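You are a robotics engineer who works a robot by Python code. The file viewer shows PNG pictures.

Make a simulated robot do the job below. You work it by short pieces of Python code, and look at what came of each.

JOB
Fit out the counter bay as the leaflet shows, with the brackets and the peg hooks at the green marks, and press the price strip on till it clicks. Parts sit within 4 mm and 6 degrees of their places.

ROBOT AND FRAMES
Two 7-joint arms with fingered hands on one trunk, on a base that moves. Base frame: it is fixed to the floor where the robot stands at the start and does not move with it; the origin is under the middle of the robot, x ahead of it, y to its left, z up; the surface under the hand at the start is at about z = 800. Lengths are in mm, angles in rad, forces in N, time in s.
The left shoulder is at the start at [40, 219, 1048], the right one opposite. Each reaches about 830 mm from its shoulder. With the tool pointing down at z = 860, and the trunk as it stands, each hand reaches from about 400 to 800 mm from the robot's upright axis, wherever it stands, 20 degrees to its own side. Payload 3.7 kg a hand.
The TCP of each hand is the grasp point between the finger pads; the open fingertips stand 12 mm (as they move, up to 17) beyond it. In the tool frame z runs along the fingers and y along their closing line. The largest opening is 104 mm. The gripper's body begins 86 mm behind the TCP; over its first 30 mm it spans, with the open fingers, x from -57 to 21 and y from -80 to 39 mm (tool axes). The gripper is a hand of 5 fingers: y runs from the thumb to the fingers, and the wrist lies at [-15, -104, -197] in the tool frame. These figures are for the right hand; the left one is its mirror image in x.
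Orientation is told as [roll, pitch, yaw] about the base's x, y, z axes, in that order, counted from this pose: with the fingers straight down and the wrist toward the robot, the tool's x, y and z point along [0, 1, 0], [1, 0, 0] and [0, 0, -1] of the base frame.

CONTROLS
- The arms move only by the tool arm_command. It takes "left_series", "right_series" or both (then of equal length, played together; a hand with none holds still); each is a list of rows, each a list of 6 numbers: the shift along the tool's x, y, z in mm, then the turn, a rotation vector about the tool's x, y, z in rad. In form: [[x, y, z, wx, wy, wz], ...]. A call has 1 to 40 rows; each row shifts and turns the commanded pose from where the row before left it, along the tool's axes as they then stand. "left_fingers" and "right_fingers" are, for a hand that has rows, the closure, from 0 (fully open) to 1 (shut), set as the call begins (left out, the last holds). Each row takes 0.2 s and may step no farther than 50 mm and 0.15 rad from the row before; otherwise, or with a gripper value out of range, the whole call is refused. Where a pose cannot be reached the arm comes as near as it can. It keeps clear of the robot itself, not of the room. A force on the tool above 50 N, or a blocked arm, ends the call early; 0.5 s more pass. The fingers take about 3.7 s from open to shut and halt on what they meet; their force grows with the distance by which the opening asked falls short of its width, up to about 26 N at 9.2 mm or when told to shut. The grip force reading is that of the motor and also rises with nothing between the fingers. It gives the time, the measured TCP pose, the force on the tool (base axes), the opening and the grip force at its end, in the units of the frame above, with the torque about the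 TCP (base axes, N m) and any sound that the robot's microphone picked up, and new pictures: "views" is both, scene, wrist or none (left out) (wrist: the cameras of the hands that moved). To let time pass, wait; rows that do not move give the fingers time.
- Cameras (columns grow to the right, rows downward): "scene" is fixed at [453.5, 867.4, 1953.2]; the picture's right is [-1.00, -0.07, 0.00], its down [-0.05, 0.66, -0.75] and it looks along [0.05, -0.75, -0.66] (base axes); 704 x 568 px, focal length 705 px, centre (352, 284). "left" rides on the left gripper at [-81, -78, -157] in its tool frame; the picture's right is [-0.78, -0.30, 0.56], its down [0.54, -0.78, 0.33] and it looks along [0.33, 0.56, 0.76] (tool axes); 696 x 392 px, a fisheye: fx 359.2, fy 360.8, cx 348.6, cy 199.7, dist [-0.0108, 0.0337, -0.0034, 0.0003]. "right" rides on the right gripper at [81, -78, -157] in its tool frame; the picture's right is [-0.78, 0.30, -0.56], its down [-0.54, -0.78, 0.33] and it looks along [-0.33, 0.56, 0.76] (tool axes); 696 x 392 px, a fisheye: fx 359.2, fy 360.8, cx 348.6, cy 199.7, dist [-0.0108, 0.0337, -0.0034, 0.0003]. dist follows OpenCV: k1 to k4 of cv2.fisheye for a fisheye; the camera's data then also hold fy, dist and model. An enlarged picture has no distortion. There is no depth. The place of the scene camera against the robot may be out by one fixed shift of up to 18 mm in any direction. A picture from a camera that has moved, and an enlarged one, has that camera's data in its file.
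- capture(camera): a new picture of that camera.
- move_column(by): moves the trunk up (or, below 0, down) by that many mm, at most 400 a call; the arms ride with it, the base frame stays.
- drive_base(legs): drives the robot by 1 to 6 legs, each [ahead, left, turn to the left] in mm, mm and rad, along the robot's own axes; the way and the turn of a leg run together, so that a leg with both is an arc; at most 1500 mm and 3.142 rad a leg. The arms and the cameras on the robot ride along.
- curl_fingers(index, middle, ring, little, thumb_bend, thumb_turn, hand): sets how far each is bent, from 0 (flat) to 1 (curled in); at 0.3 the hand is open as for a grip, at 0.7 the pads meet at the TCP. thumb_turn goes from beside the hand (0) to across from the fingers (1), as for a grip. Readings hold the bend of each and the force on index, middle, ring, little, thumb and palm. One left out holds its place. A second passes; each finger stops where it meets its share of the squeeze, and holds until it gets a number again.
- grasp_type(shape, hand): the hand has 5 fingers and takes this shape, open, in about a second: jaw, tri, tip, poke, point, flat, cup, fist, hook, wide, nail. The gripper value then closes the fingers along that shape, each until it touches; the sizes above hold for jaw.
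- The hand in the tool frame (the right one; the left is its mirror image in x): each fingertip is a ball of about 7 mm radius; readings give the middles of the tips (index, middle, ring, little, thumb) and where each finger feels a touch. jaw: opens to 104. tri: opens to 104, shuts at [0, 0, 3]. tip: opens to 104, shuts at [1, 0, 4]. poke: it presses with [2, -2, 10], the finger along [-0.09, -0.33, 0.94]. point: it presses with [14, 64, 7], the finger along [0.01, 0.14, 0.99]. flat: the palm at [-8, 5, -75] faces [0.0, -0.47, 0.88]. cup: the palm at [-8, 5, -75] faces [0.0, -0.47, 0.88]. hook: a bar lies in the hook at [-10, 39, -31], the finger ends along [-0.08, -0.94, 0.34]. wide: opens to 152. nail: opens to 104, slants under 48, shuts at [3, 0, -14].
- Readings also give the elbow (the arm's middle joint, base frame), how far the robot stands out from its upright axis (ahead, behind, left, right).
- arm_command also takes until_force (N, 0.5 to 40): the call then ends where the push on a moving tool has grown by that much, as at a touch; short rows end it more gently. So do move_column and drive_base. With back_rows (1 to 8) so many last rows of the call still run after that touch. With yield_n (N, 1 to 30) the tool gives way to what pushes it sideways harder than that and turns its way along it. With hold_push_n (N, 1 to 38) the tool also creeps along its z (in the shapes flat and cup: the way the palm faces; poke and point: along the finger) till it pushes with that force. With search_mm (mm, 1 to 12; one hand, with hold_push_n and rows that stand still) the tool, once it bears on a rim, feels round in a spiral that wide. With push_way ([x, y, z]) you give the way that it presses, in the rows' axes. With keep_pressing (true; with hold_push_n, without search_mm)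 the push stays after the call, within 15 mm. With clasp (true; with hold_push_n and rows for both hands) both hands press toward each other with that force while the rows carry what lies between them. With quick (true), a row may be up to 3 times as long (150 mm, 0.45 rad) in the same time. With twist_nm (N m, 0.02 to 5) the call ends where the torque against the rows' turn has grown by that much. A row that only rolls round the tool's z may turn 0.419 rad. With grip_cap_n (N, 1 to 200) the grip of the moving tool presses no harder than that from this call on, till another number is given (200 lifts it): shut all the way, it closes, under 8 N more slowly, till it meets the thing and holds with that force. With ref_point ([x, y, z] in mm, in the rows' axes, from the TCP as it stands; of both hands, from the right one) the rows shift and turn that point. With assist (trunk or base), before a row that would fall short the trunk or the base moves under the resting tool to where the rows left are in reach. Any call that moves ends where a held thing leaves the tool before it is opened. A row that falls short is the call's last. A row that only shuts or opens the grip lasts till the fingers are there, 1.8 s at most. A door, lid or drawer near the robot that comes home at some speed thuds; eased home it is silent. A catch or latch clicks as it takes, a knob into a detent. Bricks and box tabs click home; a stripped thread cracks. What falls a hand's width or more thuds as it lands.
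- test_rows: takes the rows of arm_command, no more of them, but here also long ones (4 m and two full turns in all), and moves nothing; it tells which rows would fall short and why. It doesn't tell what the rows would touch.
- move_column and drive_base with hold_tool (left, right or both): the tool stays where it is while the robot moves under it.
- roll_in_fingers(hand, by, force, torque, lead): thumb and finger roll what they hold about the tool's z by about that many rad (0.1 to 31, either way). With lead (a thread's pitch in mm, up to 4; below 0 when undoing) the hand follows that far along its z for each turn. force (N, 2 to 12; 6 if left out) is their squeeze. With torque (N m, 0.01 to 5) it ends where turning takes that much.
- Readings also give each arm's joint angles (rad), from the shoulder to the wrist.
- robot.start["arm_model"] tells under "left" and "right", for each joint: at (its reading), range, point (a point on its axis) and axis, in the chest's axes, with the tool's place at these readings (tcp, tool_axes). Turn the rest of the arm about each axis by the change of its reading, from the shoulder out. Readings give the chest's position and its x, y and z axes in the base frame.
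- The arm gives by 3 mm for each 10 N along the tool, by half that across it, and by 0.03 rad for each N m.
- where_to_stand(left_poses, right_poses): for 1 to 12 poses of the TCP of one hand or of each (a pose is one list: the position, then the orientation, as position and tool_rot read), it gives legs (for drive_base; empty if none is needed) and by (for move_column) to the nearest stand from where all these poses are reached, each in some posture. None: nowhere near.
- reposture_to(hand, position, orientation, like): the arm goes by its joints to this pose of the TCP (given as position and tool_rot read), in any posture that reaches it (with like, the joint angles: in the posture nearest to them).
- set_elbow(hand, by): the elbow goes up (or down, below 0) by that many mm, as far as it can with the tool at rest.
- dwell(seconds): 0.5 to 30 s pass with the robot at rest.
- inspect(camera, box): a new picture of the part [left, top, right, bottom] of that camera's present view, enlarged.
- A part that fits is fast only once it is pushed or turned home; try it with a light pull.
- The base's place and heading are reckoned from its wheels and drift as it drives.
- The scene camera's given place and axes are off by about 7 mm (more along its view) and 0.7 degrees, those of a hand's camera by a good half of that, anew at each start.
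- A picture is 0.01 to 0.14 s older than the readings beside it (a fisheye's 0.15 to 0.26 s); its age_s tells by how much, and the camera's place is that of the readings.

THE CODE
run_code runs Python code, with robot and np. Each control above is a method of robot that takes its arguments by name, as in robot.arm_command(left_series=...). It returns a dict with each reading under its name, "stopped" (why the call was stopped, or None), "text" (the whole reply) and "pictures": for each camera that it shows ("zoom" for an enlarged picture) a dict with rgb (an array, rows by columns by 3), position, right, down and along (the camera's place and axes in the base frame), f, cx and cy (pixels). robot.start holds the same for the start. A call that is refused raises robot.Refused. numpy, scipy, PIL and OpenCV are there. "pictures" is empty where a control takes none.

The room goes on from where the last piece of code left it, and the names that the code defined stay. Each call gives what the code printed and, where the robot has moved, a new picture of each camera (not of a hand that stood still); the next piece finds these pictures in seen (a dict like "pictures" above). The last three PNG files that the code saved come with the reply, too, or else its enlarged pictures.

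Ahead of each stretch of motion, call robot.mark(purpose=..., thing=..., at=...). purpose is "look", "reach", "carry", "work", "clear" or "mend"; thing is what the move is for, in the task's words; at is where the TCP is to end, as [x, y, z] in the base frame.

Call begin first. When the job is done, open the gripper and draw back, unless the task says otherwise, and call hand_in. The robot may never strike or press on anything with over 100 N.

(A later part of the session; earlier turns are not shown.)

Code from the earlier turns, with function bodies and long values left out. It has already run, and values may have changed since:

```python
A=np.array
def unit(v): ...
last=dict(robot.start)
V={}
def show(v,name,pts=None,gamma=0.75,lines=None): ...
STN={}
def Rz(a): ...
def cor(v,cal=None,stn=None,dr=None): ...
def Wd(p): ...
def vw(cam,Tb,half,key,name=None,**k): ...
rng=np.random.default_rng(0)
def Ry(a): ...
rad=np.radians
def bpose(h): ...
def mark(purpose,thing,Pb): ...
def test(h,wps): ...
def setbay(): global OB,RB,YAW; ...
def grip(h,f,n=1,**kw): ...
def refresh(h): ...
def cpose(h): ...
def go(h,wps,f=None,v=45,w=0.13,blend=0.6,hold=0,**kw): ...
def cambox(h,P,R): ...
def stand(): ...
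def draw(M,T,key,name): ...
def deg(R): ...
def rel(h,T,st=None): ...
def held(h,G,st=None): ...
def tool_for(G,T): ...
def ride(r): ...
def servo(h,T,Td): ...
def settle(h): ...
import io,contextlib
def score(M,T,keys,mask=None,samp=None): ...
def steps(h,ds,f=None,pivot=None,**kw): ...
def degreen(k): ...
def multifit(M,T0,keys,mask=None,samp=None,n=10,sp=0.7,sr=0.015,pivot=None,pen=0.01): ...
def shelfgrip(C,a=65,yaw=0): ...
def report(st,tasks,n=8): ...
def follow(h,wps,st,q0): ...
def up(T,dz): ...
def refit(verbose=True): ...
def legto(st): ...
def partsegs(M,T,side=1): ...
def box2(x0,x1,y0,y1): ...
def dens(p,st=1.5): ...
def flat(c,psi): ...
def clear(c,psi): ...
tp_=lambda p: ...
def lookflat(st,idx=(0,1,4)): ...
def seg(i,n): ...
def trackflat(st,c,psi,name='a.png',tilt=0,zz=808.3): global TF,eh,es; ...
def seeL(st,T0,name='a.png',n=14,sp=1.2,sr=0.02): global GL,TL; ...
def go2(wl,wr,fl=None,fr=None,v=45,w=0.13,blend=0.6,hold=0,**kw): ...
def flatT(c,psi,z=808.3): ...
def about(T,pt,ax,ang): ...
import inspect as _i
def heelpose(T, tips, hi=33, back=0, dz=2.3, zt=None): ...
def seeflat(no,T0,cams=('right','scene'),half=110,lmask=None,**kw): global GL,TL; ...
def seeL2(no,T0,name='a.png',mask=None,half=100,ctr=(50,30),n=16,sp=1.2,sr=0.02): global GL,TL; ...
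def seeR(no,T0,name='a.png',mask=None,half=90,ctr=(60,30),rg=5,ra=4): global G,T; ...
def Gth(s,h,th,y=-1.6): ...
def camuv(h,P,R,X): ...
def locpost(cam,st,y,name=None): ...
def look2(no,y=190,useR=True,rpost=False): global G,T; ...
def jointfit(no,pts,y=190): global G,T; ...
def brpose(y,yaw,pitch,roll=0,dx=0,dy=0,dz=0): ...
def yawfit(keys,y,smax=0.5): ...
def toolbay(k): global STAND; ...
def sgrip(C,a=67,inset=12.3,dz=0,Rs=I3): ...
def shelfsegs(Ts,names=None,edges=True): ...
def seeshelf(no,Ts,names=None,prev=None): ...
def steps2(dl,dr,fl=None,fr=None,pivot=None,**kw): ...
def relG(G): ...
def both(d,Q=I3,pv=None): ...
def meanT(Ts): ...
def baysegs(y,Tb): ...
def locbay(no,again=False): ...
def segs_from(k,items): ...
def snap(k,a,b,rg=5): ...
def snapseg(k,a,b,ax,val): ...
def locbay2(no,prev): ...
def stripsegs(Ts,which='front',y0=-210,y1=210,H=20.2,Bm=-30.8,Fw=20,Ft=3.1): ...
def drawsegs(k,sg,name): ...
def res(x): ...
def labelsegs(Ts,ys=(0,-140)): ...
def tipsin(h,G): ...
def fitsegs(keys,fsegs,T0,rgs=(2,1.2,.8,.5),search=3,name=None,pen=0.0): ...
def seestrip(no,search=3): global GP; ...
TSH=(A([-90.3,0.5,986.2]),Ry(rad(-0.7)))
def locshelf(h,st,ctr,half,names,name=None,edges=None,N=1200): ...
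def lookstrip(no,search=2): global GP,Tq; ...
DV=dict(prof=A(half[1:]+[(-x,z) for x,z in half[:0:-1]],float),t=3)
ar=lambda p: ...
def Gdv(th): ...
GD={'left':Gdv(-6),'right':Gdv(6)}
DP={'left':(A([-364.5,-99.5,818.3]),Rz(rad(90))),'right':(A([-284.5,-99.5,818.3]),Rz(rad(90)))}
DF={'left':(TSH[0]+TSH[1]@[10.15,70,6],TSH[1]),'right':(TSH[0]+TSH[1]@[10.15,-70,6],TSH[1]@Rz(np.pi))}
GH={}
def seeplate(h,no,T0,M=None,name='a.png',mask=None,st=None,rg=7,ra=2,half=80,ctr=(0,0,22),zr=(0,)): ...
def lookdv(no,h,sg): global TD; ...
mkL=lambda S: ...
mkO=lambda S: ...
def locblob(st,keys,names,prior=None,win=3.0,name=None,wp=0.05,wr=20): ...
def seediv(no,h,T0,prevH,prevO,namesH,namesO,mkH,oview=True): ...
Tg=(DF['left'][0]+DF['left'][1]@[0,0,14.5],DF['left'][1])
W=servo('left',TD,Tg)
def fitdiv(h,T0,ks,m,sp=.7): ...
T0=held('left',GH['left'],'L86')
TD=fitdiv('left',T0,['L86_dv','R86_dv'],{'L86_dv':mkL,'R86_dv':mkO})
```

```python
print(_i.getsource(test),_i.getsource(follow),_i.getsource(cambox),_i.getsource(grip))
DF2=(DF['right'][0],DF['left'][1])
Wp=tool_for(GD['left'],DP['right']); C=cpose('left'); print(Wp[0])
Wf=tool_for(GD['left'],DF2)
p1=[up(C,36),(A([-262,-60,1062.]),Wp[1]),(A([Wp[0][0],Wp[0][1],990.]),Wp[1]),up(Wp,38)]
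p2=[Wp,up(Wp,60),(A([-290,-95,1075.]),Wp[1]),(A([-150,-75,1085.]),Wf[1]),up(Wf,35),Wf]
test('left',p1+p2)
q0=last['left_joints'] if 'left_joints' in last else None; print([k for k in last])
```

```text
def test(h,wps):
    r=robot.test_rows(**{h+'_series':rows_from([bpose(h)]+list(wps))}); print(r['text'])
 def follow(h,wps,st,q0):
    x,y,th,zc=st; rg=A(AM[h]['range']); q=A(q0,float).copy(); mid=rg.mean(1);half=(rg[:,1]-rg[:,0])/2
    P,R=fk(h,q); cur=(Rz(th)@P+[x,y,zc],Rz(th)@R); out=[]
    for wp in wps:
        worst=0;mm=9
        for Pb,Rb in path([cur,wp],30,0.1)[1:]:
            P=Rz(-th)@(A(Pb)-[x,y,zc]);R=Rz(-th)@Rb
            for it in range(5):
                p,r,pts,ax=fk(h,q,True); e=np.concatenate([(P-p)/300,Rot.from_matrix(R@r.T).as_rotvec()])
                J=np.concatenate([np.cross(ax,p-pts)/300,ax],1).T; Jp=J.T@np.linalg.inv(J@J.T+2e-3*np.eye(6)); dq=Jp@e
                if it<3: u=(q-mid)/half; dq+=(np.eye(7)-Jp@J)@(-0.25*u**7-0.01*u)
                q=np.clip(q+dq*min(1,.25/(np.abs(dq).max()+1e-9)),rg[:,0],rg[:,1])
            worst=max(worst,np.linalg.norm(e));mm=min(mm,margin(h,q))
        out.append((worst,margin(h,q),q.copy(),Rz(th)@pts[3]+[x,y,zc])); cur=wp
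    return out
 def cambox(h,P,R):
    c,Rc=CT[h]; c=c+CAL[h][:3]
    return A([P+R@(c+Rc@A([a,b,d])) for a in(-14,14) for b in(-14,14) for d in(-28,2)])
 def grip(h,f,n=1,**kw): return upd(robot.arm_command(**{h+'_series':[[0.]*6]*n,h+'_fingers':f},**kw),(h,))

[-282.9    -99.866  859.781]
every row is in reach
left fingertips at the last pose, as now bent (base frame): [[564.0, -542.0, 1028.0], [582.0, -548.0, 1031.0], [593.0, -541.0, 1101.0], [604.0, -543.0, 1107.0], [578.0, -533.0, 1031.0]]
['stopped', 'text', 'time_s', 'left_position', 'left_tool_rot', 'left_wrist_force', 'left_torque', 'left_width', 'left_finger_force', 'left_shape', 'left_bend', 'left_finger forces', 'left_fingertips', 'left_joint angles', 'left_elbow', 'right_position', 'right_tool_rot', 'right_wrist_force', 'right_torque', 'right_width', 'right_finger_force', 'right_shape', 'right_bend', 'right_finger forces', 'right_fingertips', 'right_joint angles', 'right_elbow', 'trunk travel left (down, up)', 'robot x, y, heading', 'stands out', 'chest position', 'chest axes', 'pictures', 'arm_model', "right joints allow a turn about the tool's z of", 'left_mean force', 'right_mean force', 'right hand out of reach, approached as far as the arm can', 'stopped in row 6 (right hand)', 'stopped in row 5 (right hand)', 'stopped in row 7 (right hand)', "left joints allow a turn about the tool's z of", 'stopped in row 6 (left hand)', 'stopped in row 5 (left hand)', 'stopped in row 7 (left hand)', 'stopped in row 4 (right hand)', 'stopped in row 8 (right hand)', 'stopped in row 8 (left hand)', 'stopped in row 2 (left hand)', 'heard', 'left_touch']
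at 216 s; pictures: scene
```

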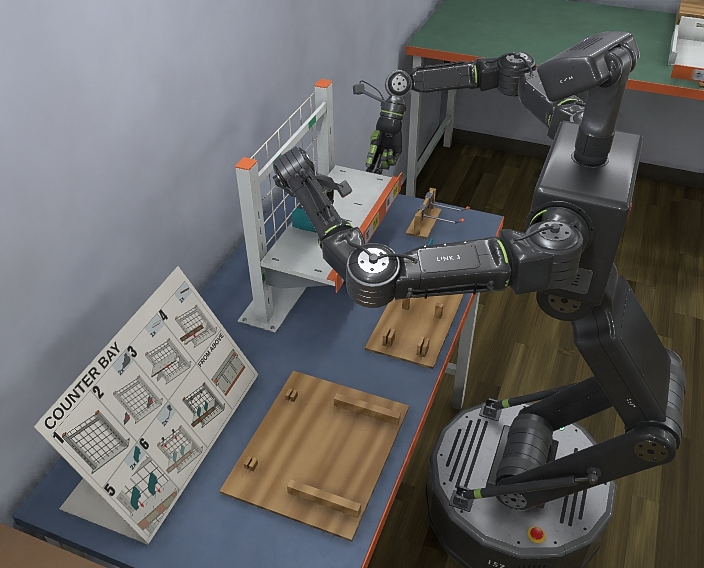

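```python
o=follow('left',p1+p2,stand(),last['left_joint angles']); print([(round(a,3),round(b,2),d.round(0)) for a,b,c,d in o])
mark('clear','divider',p1[0][0]); grip('left',0.8)
go('left',[p1[0]],v=14)
mark('reach','second divider',Wp[0]); go('left',p1[1:],f=0.82)
T2=seeplate('left',88,DP['right'],mask=lambda S:(S[:,0]<-12)&(S[:,2]>-1)|((S[:,2]>50)&(S[:,0]<8)))
vw('right',DF['left'][0]+[0,0,20],90,'R87_dv','b.png',N=900)
```

```text
[(np.float64(0.0), np.float64(0.64), array([-304.,  350., 1173.])), (np.float64(0.0), np.float64(0.37), array([-302.,  215., 1317.])), (np.float64(0.0), np.float64(0.31), array([-298.,  151., 1300.])), (np.float64(0.0), np.float64(0.27), array([-278.,  138., 1218.])), (np.float64(0.0), np.float64(0.28), array([-274.,  141., 1168.])), (np.float64(0.0), np.float64(0.31), array([-274.,  150., 1205.])), (np.float64(0.0), np.float64(0.38), array([-322.,  173., 1349.])), (np.float64(0.0), np.float64(0.73), array([-280.,  284., 1203.])), (np.float64(0.0), np.float64(0.62), array([-271.,  249., 1186.])), (np.float64(0.0), np.float64(0.63), array([-272.,  252., 1161.]))]
t 217.9 stopped:  
  left P [ -79.3   68.6 1033.3] F [0.4 0.1 0.9] T [-0.01  0.01  0.02] w 22.0 g 0.1 ff [0.1, 0.0, 0.0, 0.1, 0.0, 0.0]
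t 219.3 stopped:  
  left P [ -78.2   67.1 1068.3] F [1.4 0.6 0.4] T [-0.02 -0.02 -0.01] w 22.0 g 0.1 ff [0.0, 0.0, 0.0, 0.0, 0.0, 0.0]
  rows 5 rest [ -77.    67.7 1068.4] err [ 0.1 -1.6 -0.5] [4. 3. 3.]
t 223.3 stopped:  
  left P [-286.2  -98.   896.7] F [-0.1 -0.1  0.6] T [-0.01  0.01  0.01] w 17.1 g 0.0 ff [0.0, 0.0, 0.0, 0.0, 0.0, 0.0]
  rows 18 rest [-286.9  -98.3  894.6] err [-4.   1.6 -3.2] [6. 4. 0.]
score 0.62 [-281.52  -98.54  806.74] [-1.7   0.34 -1.29]
tips [array([ -9.7, -10.8,  82.6]), array([  7.7, -11.3,  85.2]), array([-2.8, 23. , 84.9])] tcp [-2.5  5.8 87.8]
at 223 s; pictures: scene, left, a.png, b.png
```

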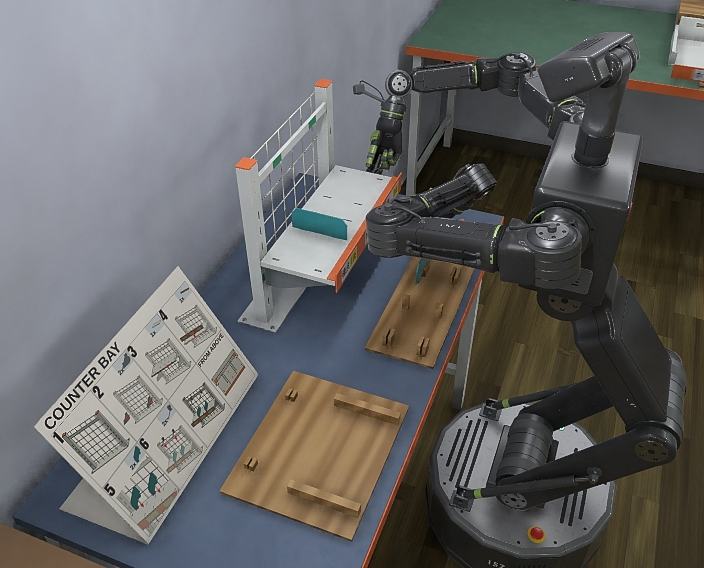

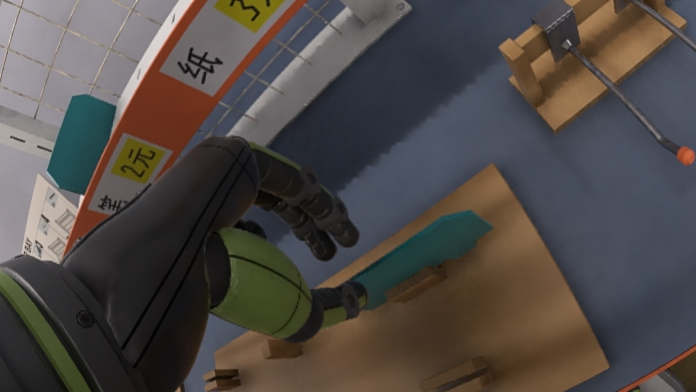

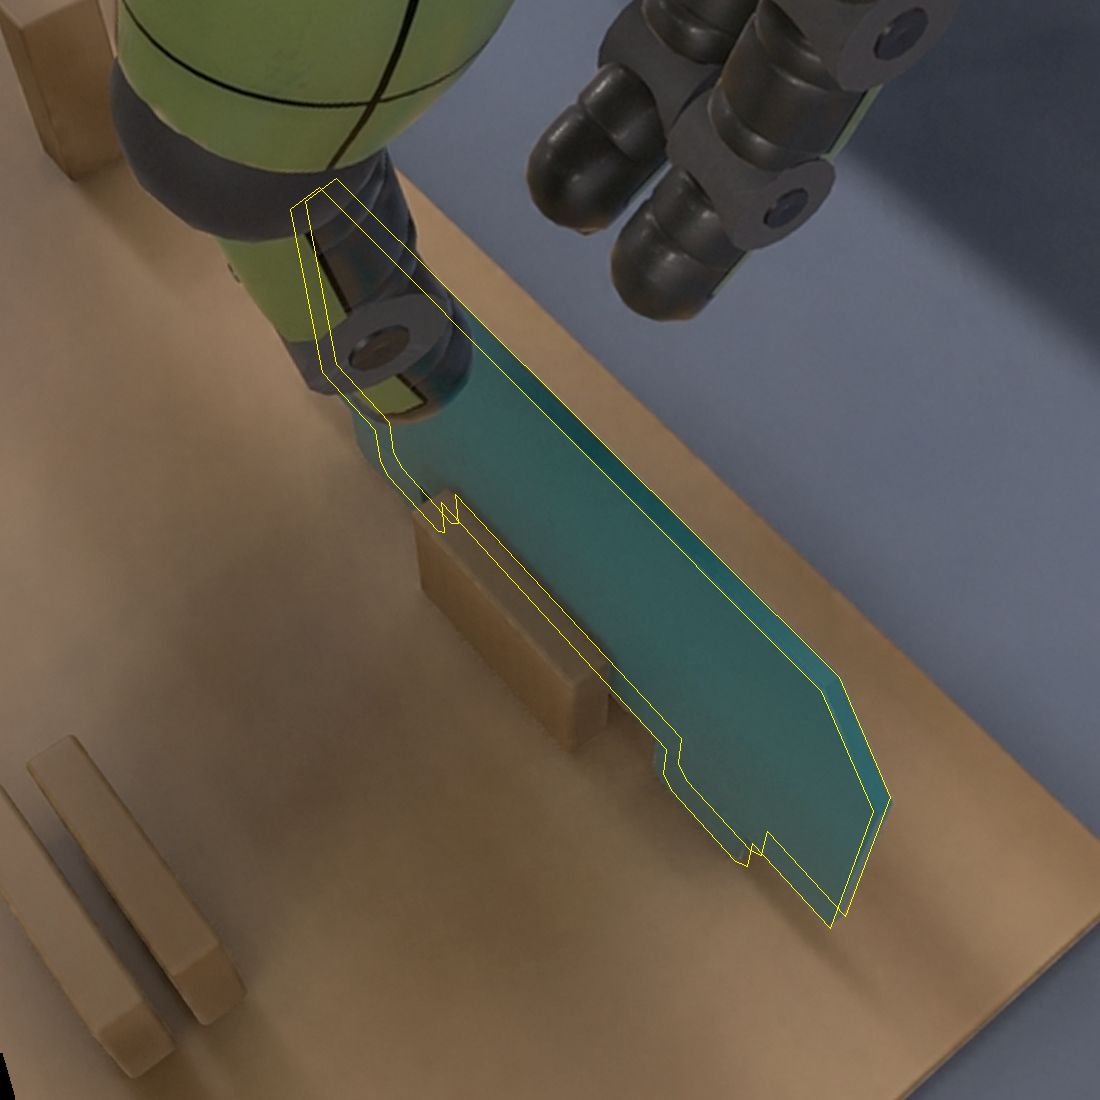

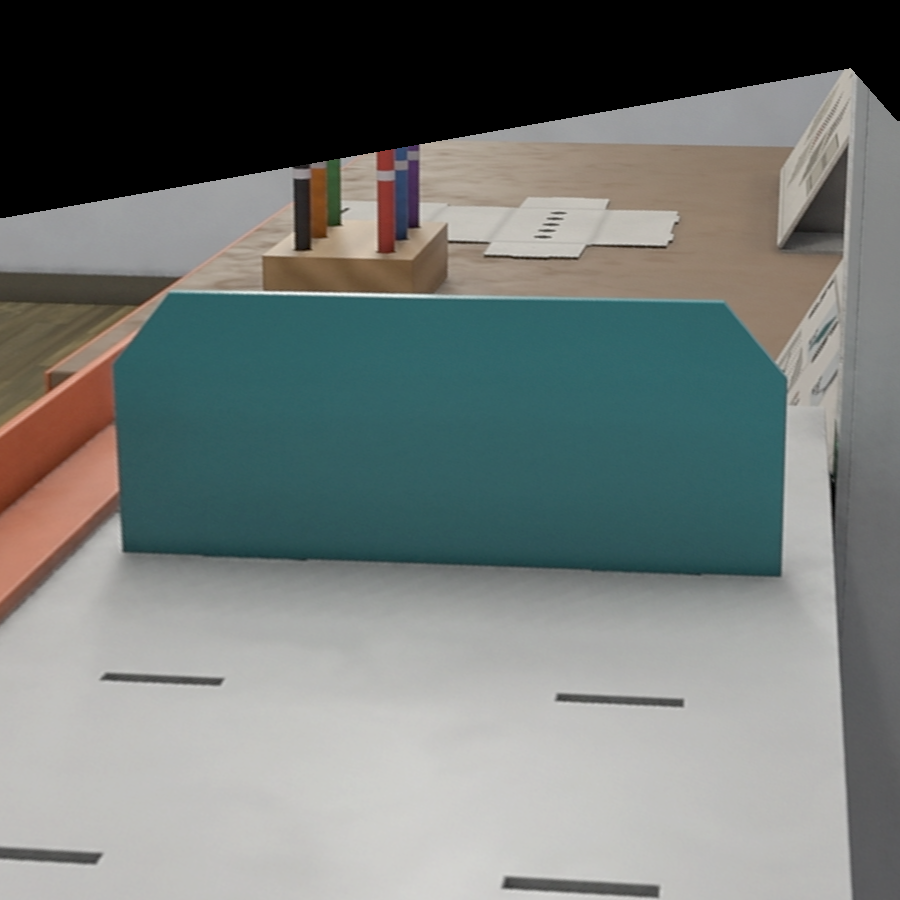

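```python
k='L88_dv'; v=cor(V[k]); cB=RB.T@(v['position']-Wd(np.zeros(3))); 
mkp={k:lambda S:(S[:,0]<-25)|((S[:,2]>50)&(S[:,0]<8))|((S[:,2]<0.5)&(S[:,0]>33)&(S[:,0]<52))}
pv=T2[0]+T2[1]@[-67,0,25]; out=[]
for d in(8,11,14,17,20):
    for R_ in(T2[1],DP['right'][1]):
        p=pv+unit(cB-pv)*d; Ti=(p-R_@[-67,0,25],R_)
        with contextlib.redirect_stdout(io.StringIO()): Ti=multifit(DV,Ti,[k],mkp,n=6,pivot=p,pen=0.0)
        out.append((score(DV,Ti,[k],mkp),Ti)); print(d,round(out[-1][0],3),Ti[0].round(1),deg(Ti[1]@DP['right'][1].T))
T2=max(out,key=lambda a:a[0])[1]; draw(DV,T2,k,'a.png'); GH['left']=rel('left',T2,'L88'); tipsin('left',GH['left'])
vw('left',[-265,-305,850],85,'L88_hk','b.png',N=1300)
```

```text
8 0.592 [-285.4  -99.3  816.2] [-0.26 -0.49 -0.38]
8 0.593 [-285.4  -99.3  816.2] [-0.27 -0.48 -0.38]
11 0.592 [-285.4  -99.3  816.2] [-0.26 -0.49 -0.38]
11 0.593 [-285.4  -99.3  816.2] [-0.27 -0.48 -0.38]
14 0.593 [-285.4  -99.3  816.2] [-0.26 -0.49 -0.38]
14 0.593 [-285.4  -99.3  816.2] [-0.26 -0.49 -0.38]
17 0.593 [-285.4  -99.3  816.2] [-0.25 -0.49 -0.37]
17 0.594 [-285.4  -99.3  816.2] [-0.24 -0.49 -0.37]
20 0.592 [-285.4  -99.3  816.2] [-0.26 -0.49 -0.38]
20 0.593 [-285.4  -99.3  816.2] [-0.27 -0.49 -0.38]
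tips [array([ -7. , -15.7,  73.2]), array([ 10.5, -16.5,  75.3]), array([ 0.6, 18. , 75.7])] tcp [ 0.7  0.8 78.4]
at 223 s; pictures: a.png, b.png
```

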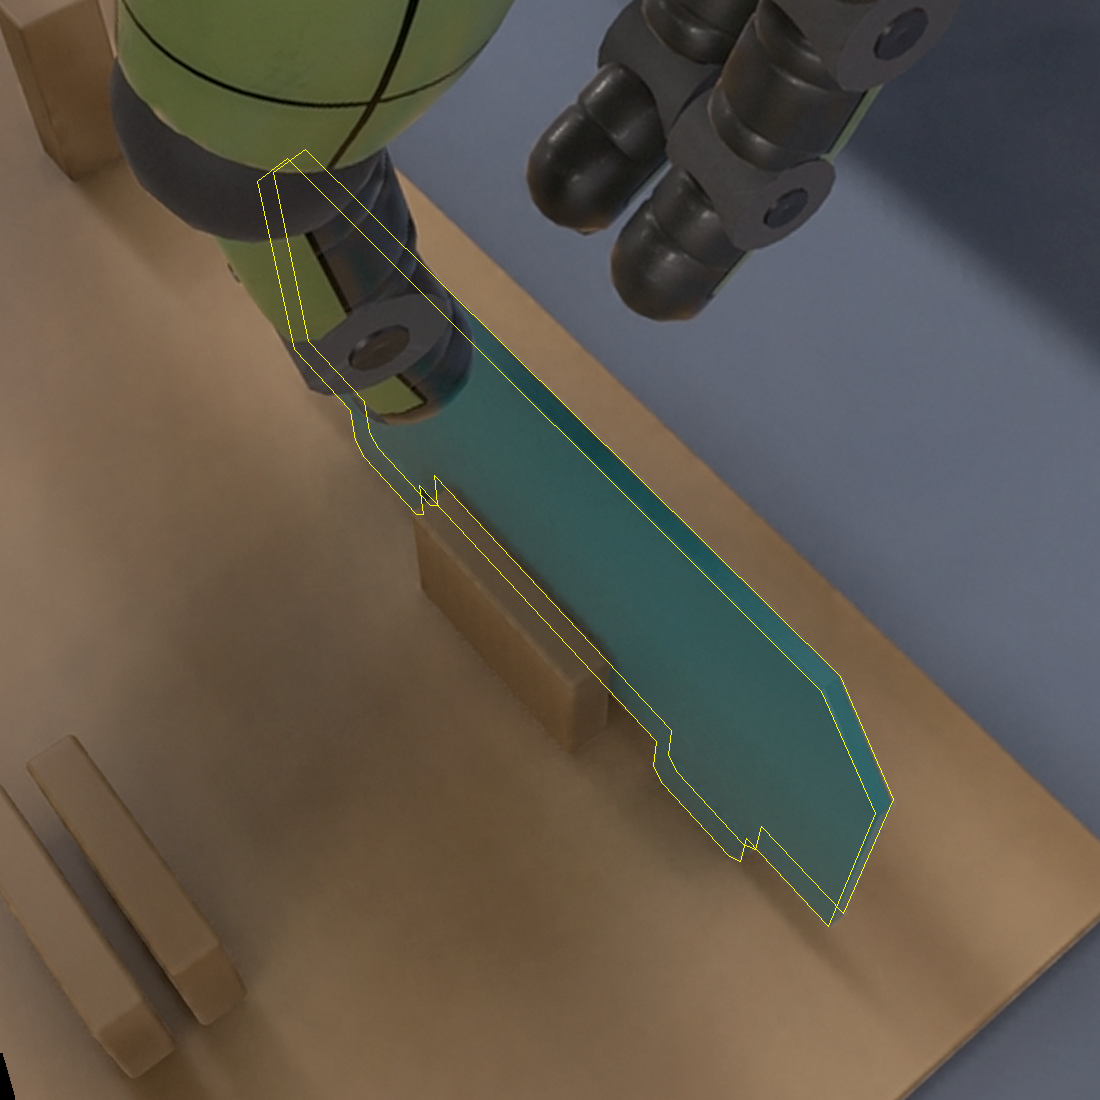

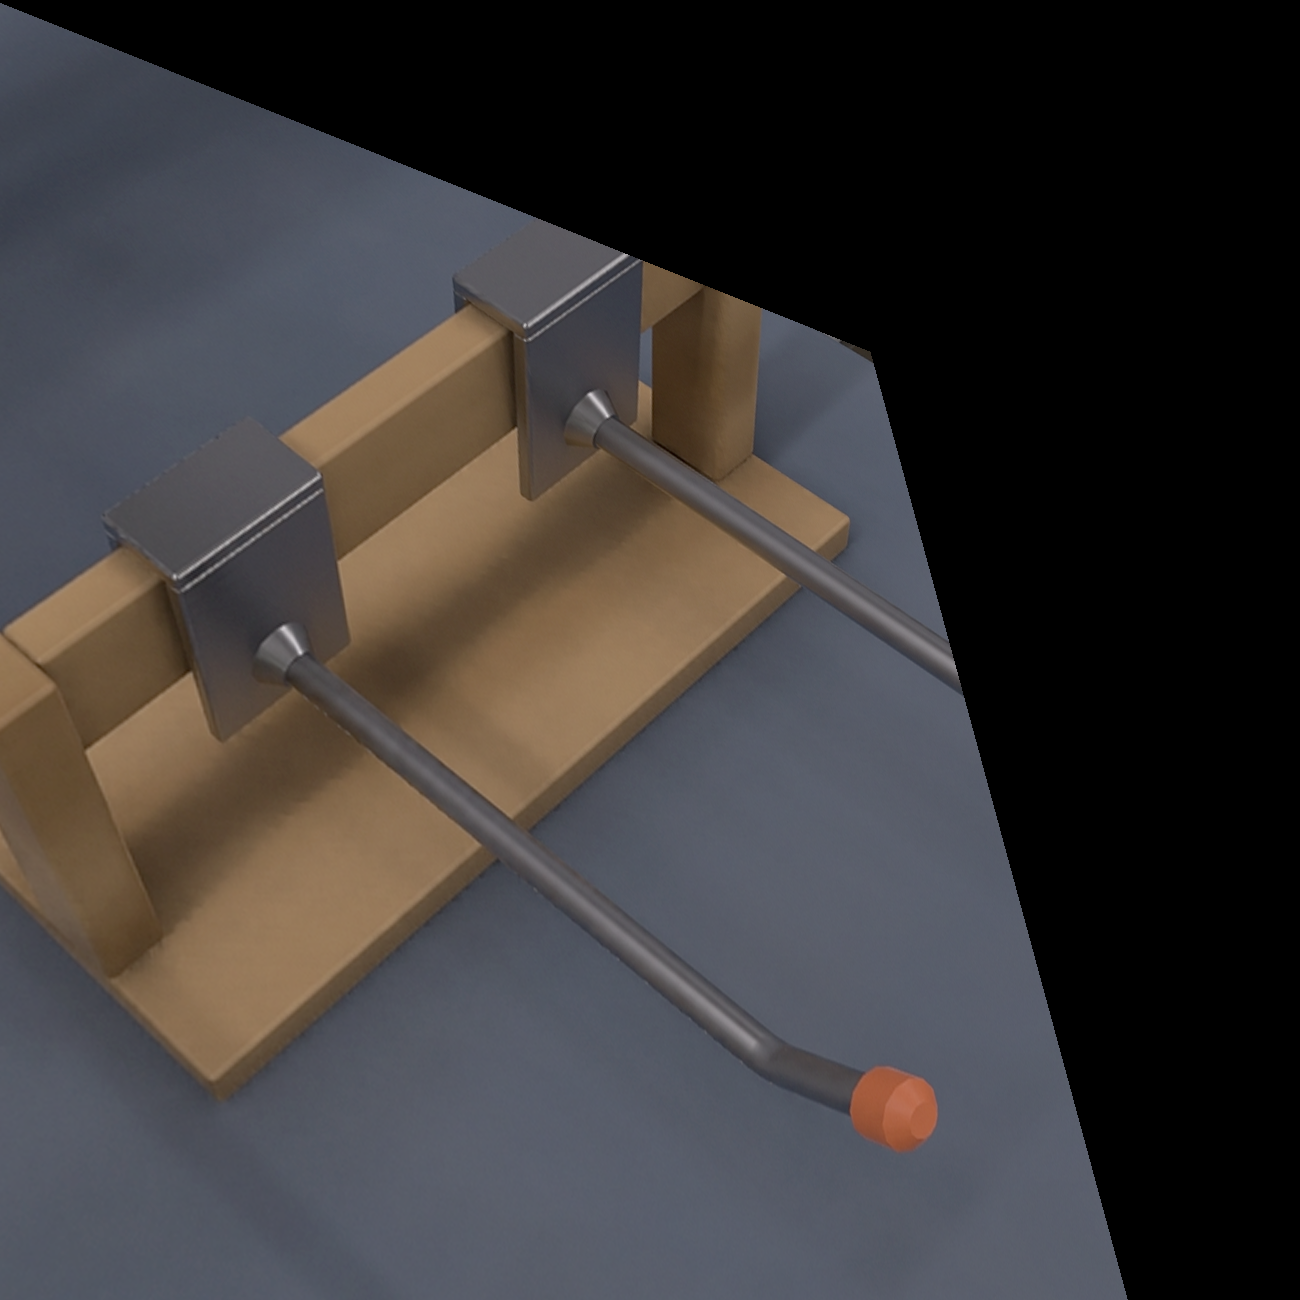

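```python
Wt=tool_for(GD['left'],T2); print(Wt[0])
go('left',[(Wt[0]+[2,-0.5,2],Wp[1])],v=12,until_force=5)
def seed(no,T0,mask):
    k='L%d_dv'%no; settle('left'); vw('left',T0[0]+T0[1]@[0,0,22],80,k,None,N=1100); m={k:mask}; out=[]
    for i in range(8):
        with contextlib.redirect_stdout(io.StringIO()): Ti=multifit(DV,(T0[0]+rng.normal(0,1.5,3)*(i>0),T0[1]),[k],m,n=4,pivot=T0[0],pen=0.0)
        out.append((score(DV,Ti,[k],m)-0.004*np.linalg.norm(Ti[0]-T0[0]),Ti))
    s,T=max(out,key=lambda a:a[0]); print(round(s,3),T[0].round(1),deg(T[1]@T0[1].T)); draw(DV,T,k,'a.png'); GH['left']=rel('left',T,'L%d'%no); tipsin('left',GH['left']); return T
T2b=seed(89,T2,mkp['L88_dv'])
```

```text
[-284.157  -99.468  857.719]
t 225.2 stopped:  
  left P [-282.7 -100.6  859.2] F [-0.6  0.   0.9] T [-0.01  0.02 -0.01] w 17.1 g 0.0 ff [0.0, 0.1, 0.1, 0.1, 0.1, 0.0]
  rows 5 rest [-283.1 -101.3  857.5] err [-0.9 -1.4 -2.2] [2. 4. 0.]
0.555 [-284.4 -100.   817.5] [ 0.29 -0.41  0.12]
tips [array([ -9. , -18.4,  34.7]), array([  8.5, -19.3,  36.6]), array([-1.4, 15.3, 37.3])] tcp [-1.3 -2.  39.9]
at 225 s; pictures: scene, left, a.png
```

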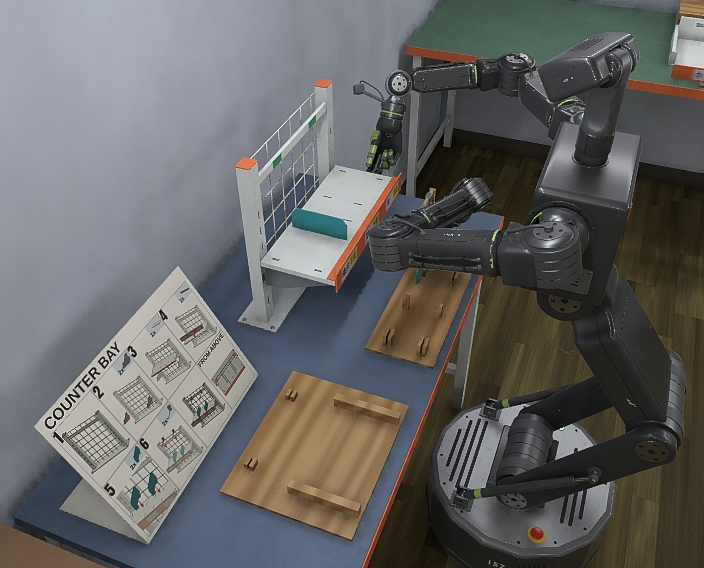

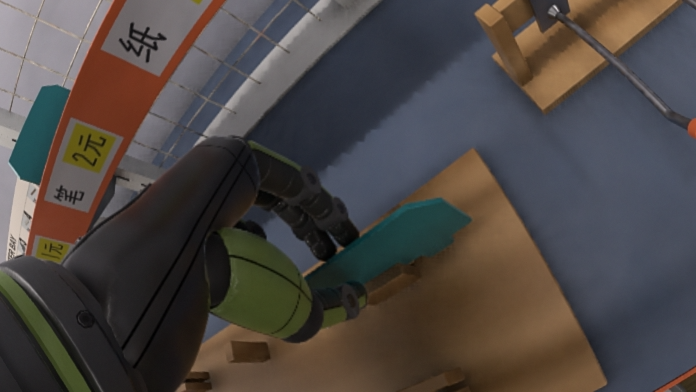

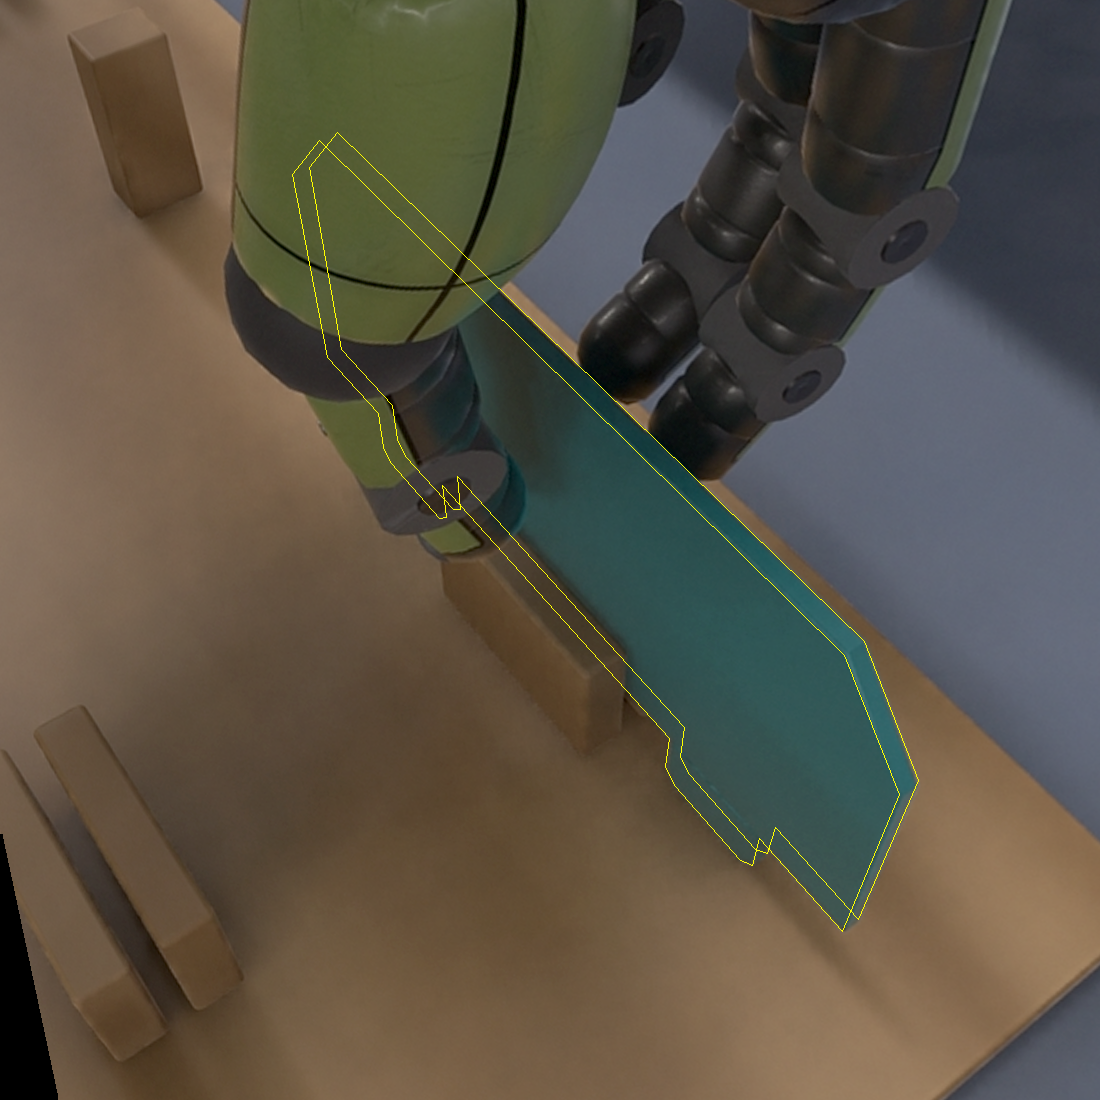

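```python
grip('left',1.0,grip_cap_n=14)
mark('carry','second divider',Wf[0])
r=go('left',[up(cpose('left'),45)],v=12)
T2c=seed(90,held('left',GH['left']),mkL)
vw('left',[-265,-305,850],85,'L90_hk','b.png',N=1300)
```

```text
t 226.9 stopped:  {'left_touch': [[-7.7, 2.2, 4.0], [8.8, 2.6, 2.5], None, None, [-0.4, -0.9, 3.9]]}
  left P [-282.9 -100.6  859.1] F [-0.1 -0.1  0.2] T [-0.01 -0.01 -0.04] w 0.7 g 14.5 ff [6.5, 6.0, 0.0, 0.0, 12.5, 0.0]
t 228.6 stopped:  {'left_touch': [[-8.6, 1.7, 4.6], [8.9, 2.3, 2.8], None, None, [0.1, -1.0, 3.7]]}
  left P [-284.2  -98.1  902.3] F [ 0.9  0.3 -0.9] T [-0.02 -0.02  0.01] w 0.5 g 14.4 ff [6.4, 5.7, 0.0, 0.0, 12.1, 0.1]
  rows 6 rest [-284.6  -98.   902.1] err [-2.5  2.  -2.6] [ 5.  5. -1.]
0.506 [-286.6  -94.6  862.3] [2.37 2.75 1.8 ]
tips [array([-9.3, -6.3, 35.7]), array([ 8.5, -7.7, 38. ]), array([-2. ,  5.5, 38.2])] tcp [-1.6 -0.6 40. ]
at 229 s; pictures: scene, left, a.png, b.png
```

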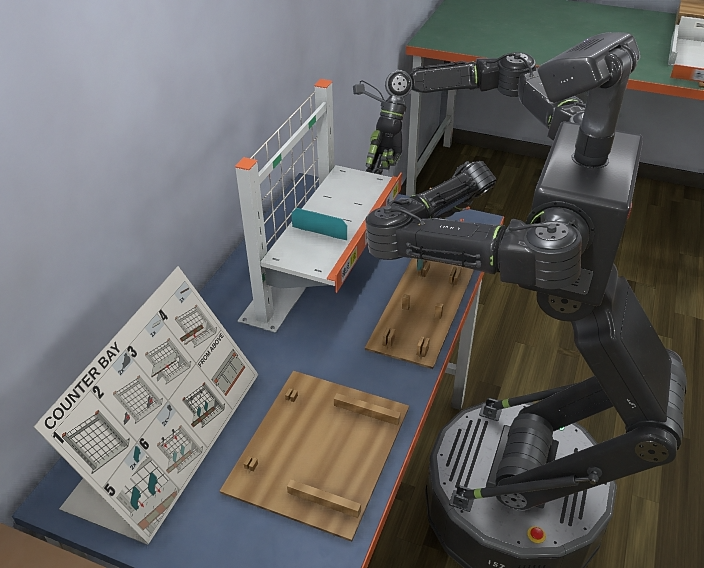

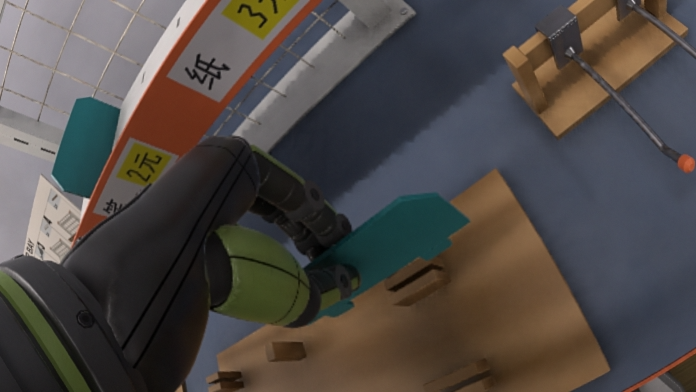

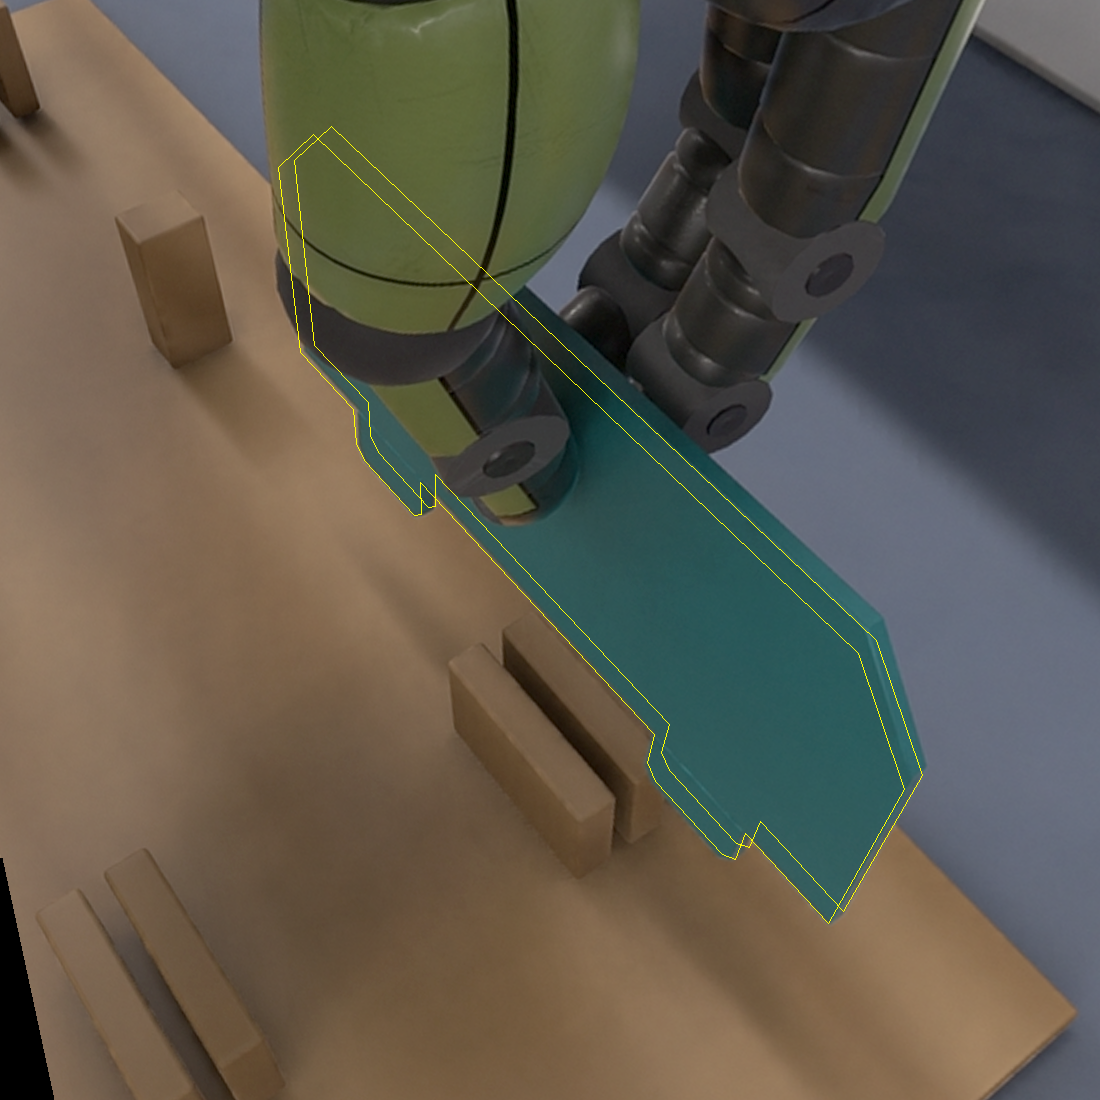

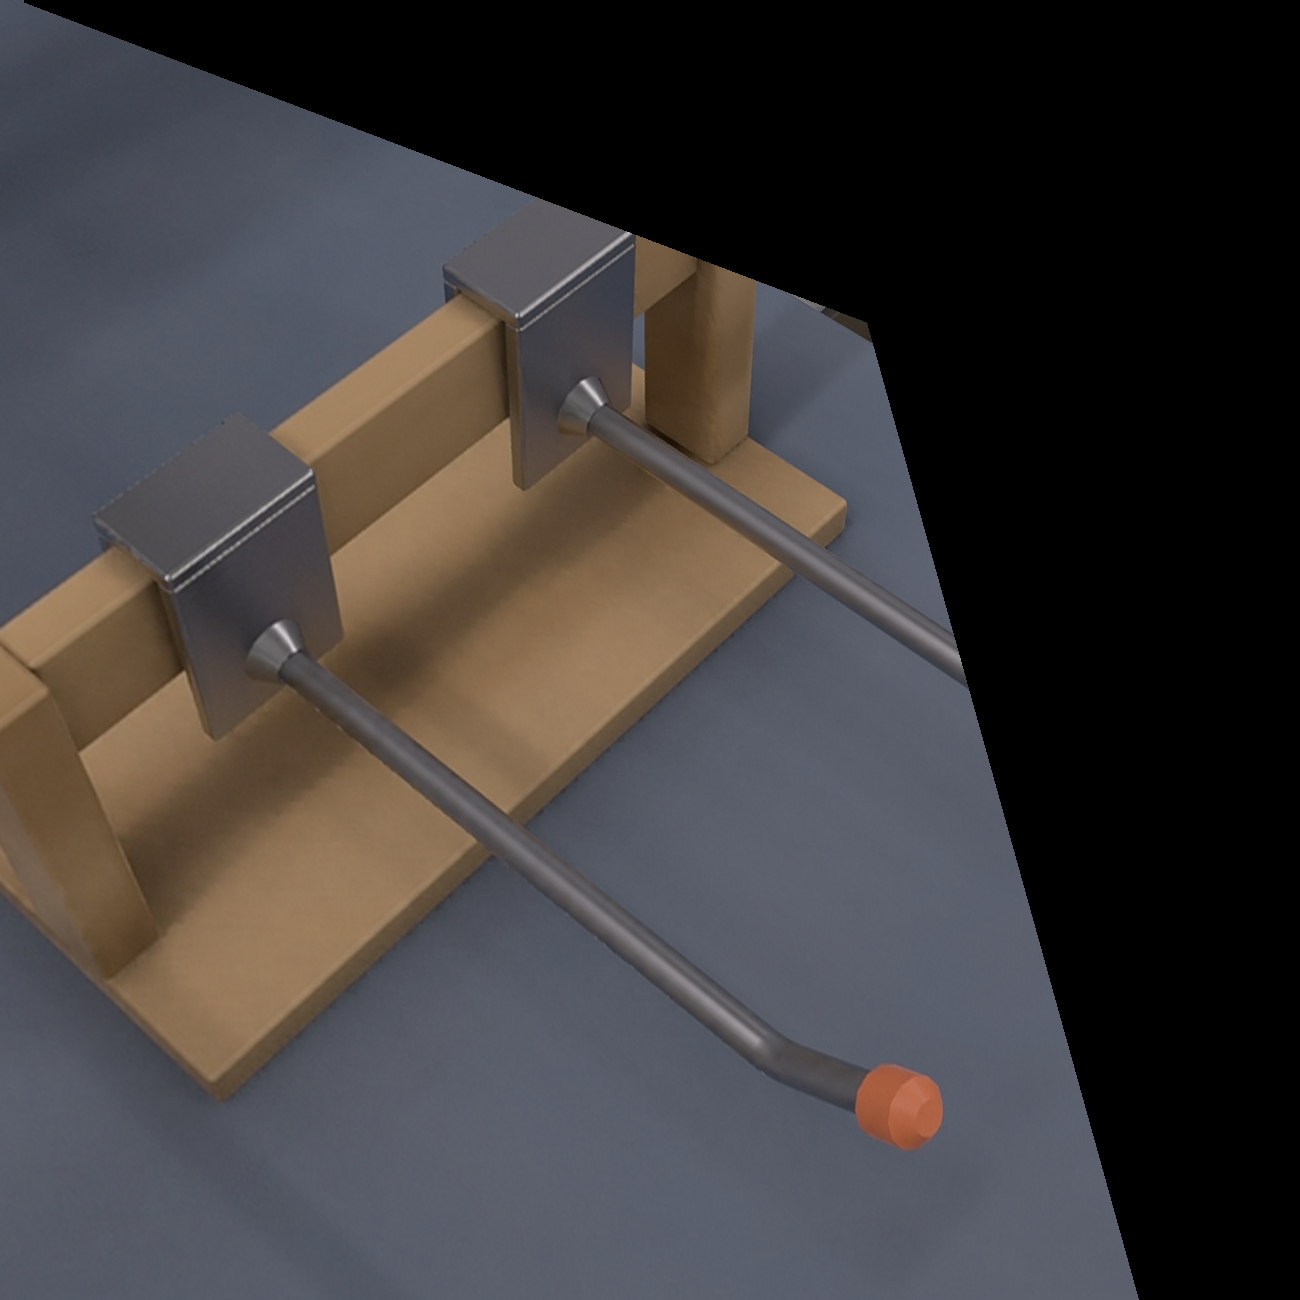

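```python
k='L90_dv'; m={k:mkL}; out=[]
for a in(1.5,2.5,3.5,4.5):
    Ti=(T2c[0],Ry(rad(a))@T2c[1])
    with contextlib.redirect_stdout(io.StringIO()): Ti=multifit(DV,Ti,[k],m,n=6,pivot=T2c[0],pen=0.0)
    out.append((score(DV,Ti,[k],m),Ti)); print(a,round(out[-1][0],3),Ti[0].round(1),deg(Ti[1]@DP['right'][1].T))
T2c=max(out,key=lambda a:a[0])[1]; draw(DV,T2c,k,'a.png'); GH['left']=rel('left',T2c,'L90'); tipsin('left',GH['left'])
Wf=tool_for(GH['left'],DF2); print(Wf[0], cambox('left',*Wf).round(0).min(0),cambox('left',*Wf).round(0).max(0), (Wf[0]+Wf[1]@[15,-104,-197]).round(0))
C=cpose('left'); p3=[(A([-286,-98,1060.]),C[1]),(A([-190,-80,1085.]),Rz(rad(40))@Wf[1]),(A([-100,-72,1078.]),Wf[1]),up(Wf,24)]
test('left',p3+[Wf])
```

```text
1.5 0.667 [-287.5  -95.6  865. ] [1.05 4.03 0.47]
2.5 0.667 [-287.5  -95.6  865. ] [1.05 4.02 0.47]
3.5 0.667 [-287.5  -95.6  865. ] [1.05 4.03 0.47]
4.5 0.667 [-287.5  -95.6  864.9] [1.08 4.04 0.47]
tips [array([-9.1, -6.3, 33. ]), array([ 8.6, -7.2, 35.8]), array([-2.2,  5.8, 35.2])] tcp [-1.7 -0.2 37.3]
[ -82.363  -69.719 1029.572] [-212.    6. 1155.] [-164.   52. 1203.] [ -87.   47. 1220.]
every row is in reach
left fingertips at the last pose, as now bent (base frame): [[568.0, -544.0, 1028.0], [584.0, -549.0, 1031.0], [596.0, -538.0, 1100.0], [608.0, -539.0, 1106.0], [579.0, -535.0, 1030.0]]
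at 229 s; pictures: scene, a.png
```

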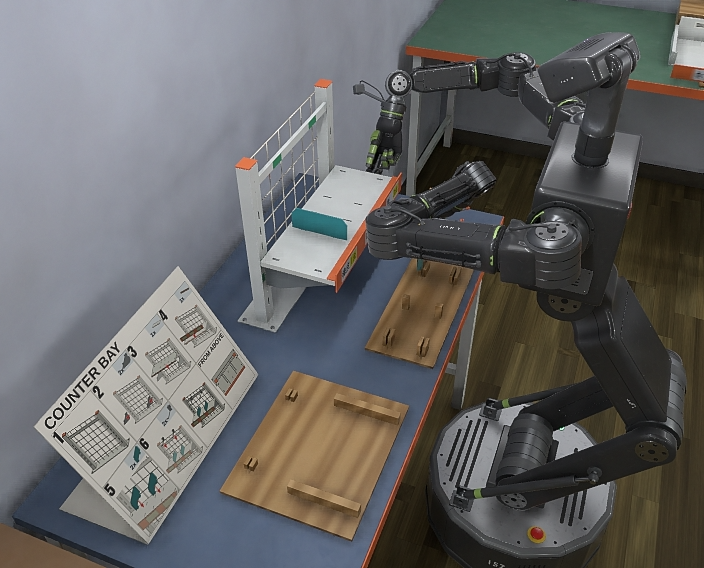

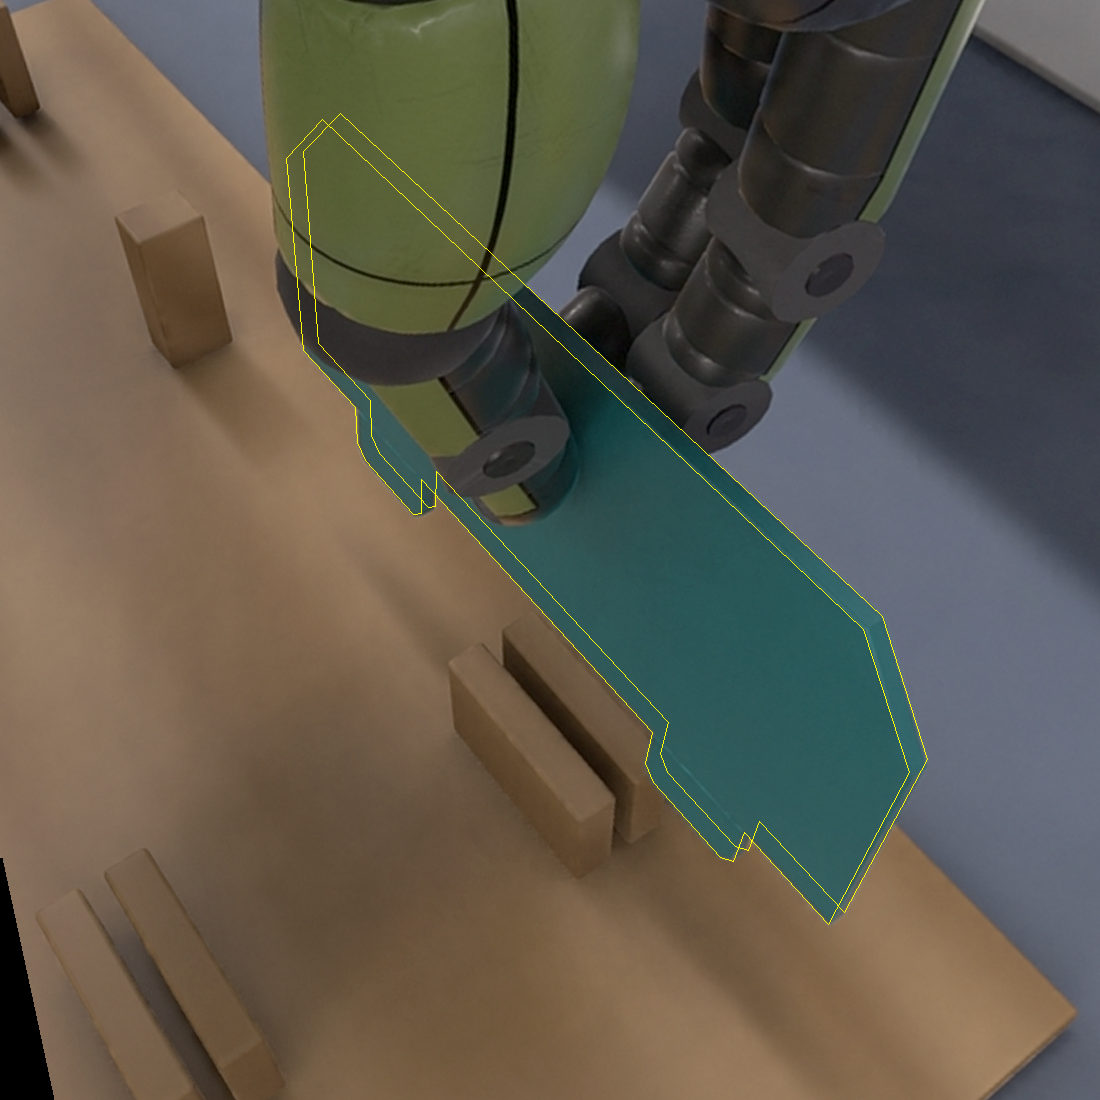

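```python
p3[-1]=(Wf[0]+[2,0.5,21],Wf[1])
go('left',p3)
settle('left'); settle('right')
T0=held('left',GH['left'])
vw('left',TSH[0]+[10,-100,6],130,'L91_sh',None,N=1200); drawsegs('L91_sh',shelfsegs(TSH),'a.png')
STN['R91']=STN['R86'].copy(); vw('right',DF2[0]+[0,-20,10],100,'R91_dv',None,N=1200); drawsegs('R91_dv',shelfsegs(TSH),'b.png')
```

```text
t 232.7 stopped:  {'left_touch': [[-9.3, -0.7, 3.1], [9.3, 1.8, 2.6], None, None, [0.2, -1.8, 2.7]]}
  left P [ -81.3  -68.8 1048.8] F [-0.8 -0.2 -0.3] T [ 0.   -0.01  0.01] w 0.0 g 14.1 ff [6.7, 6.1, 0.0, 0.0, 13.0, 0.1]
  rows 18 rest [ -80.5  -69.3 1046.7] err [-0.1 -0.1 -3.9] [ 9.  1. -1.]
at 233 s; pictures: scene, left, a.png, b.png
```

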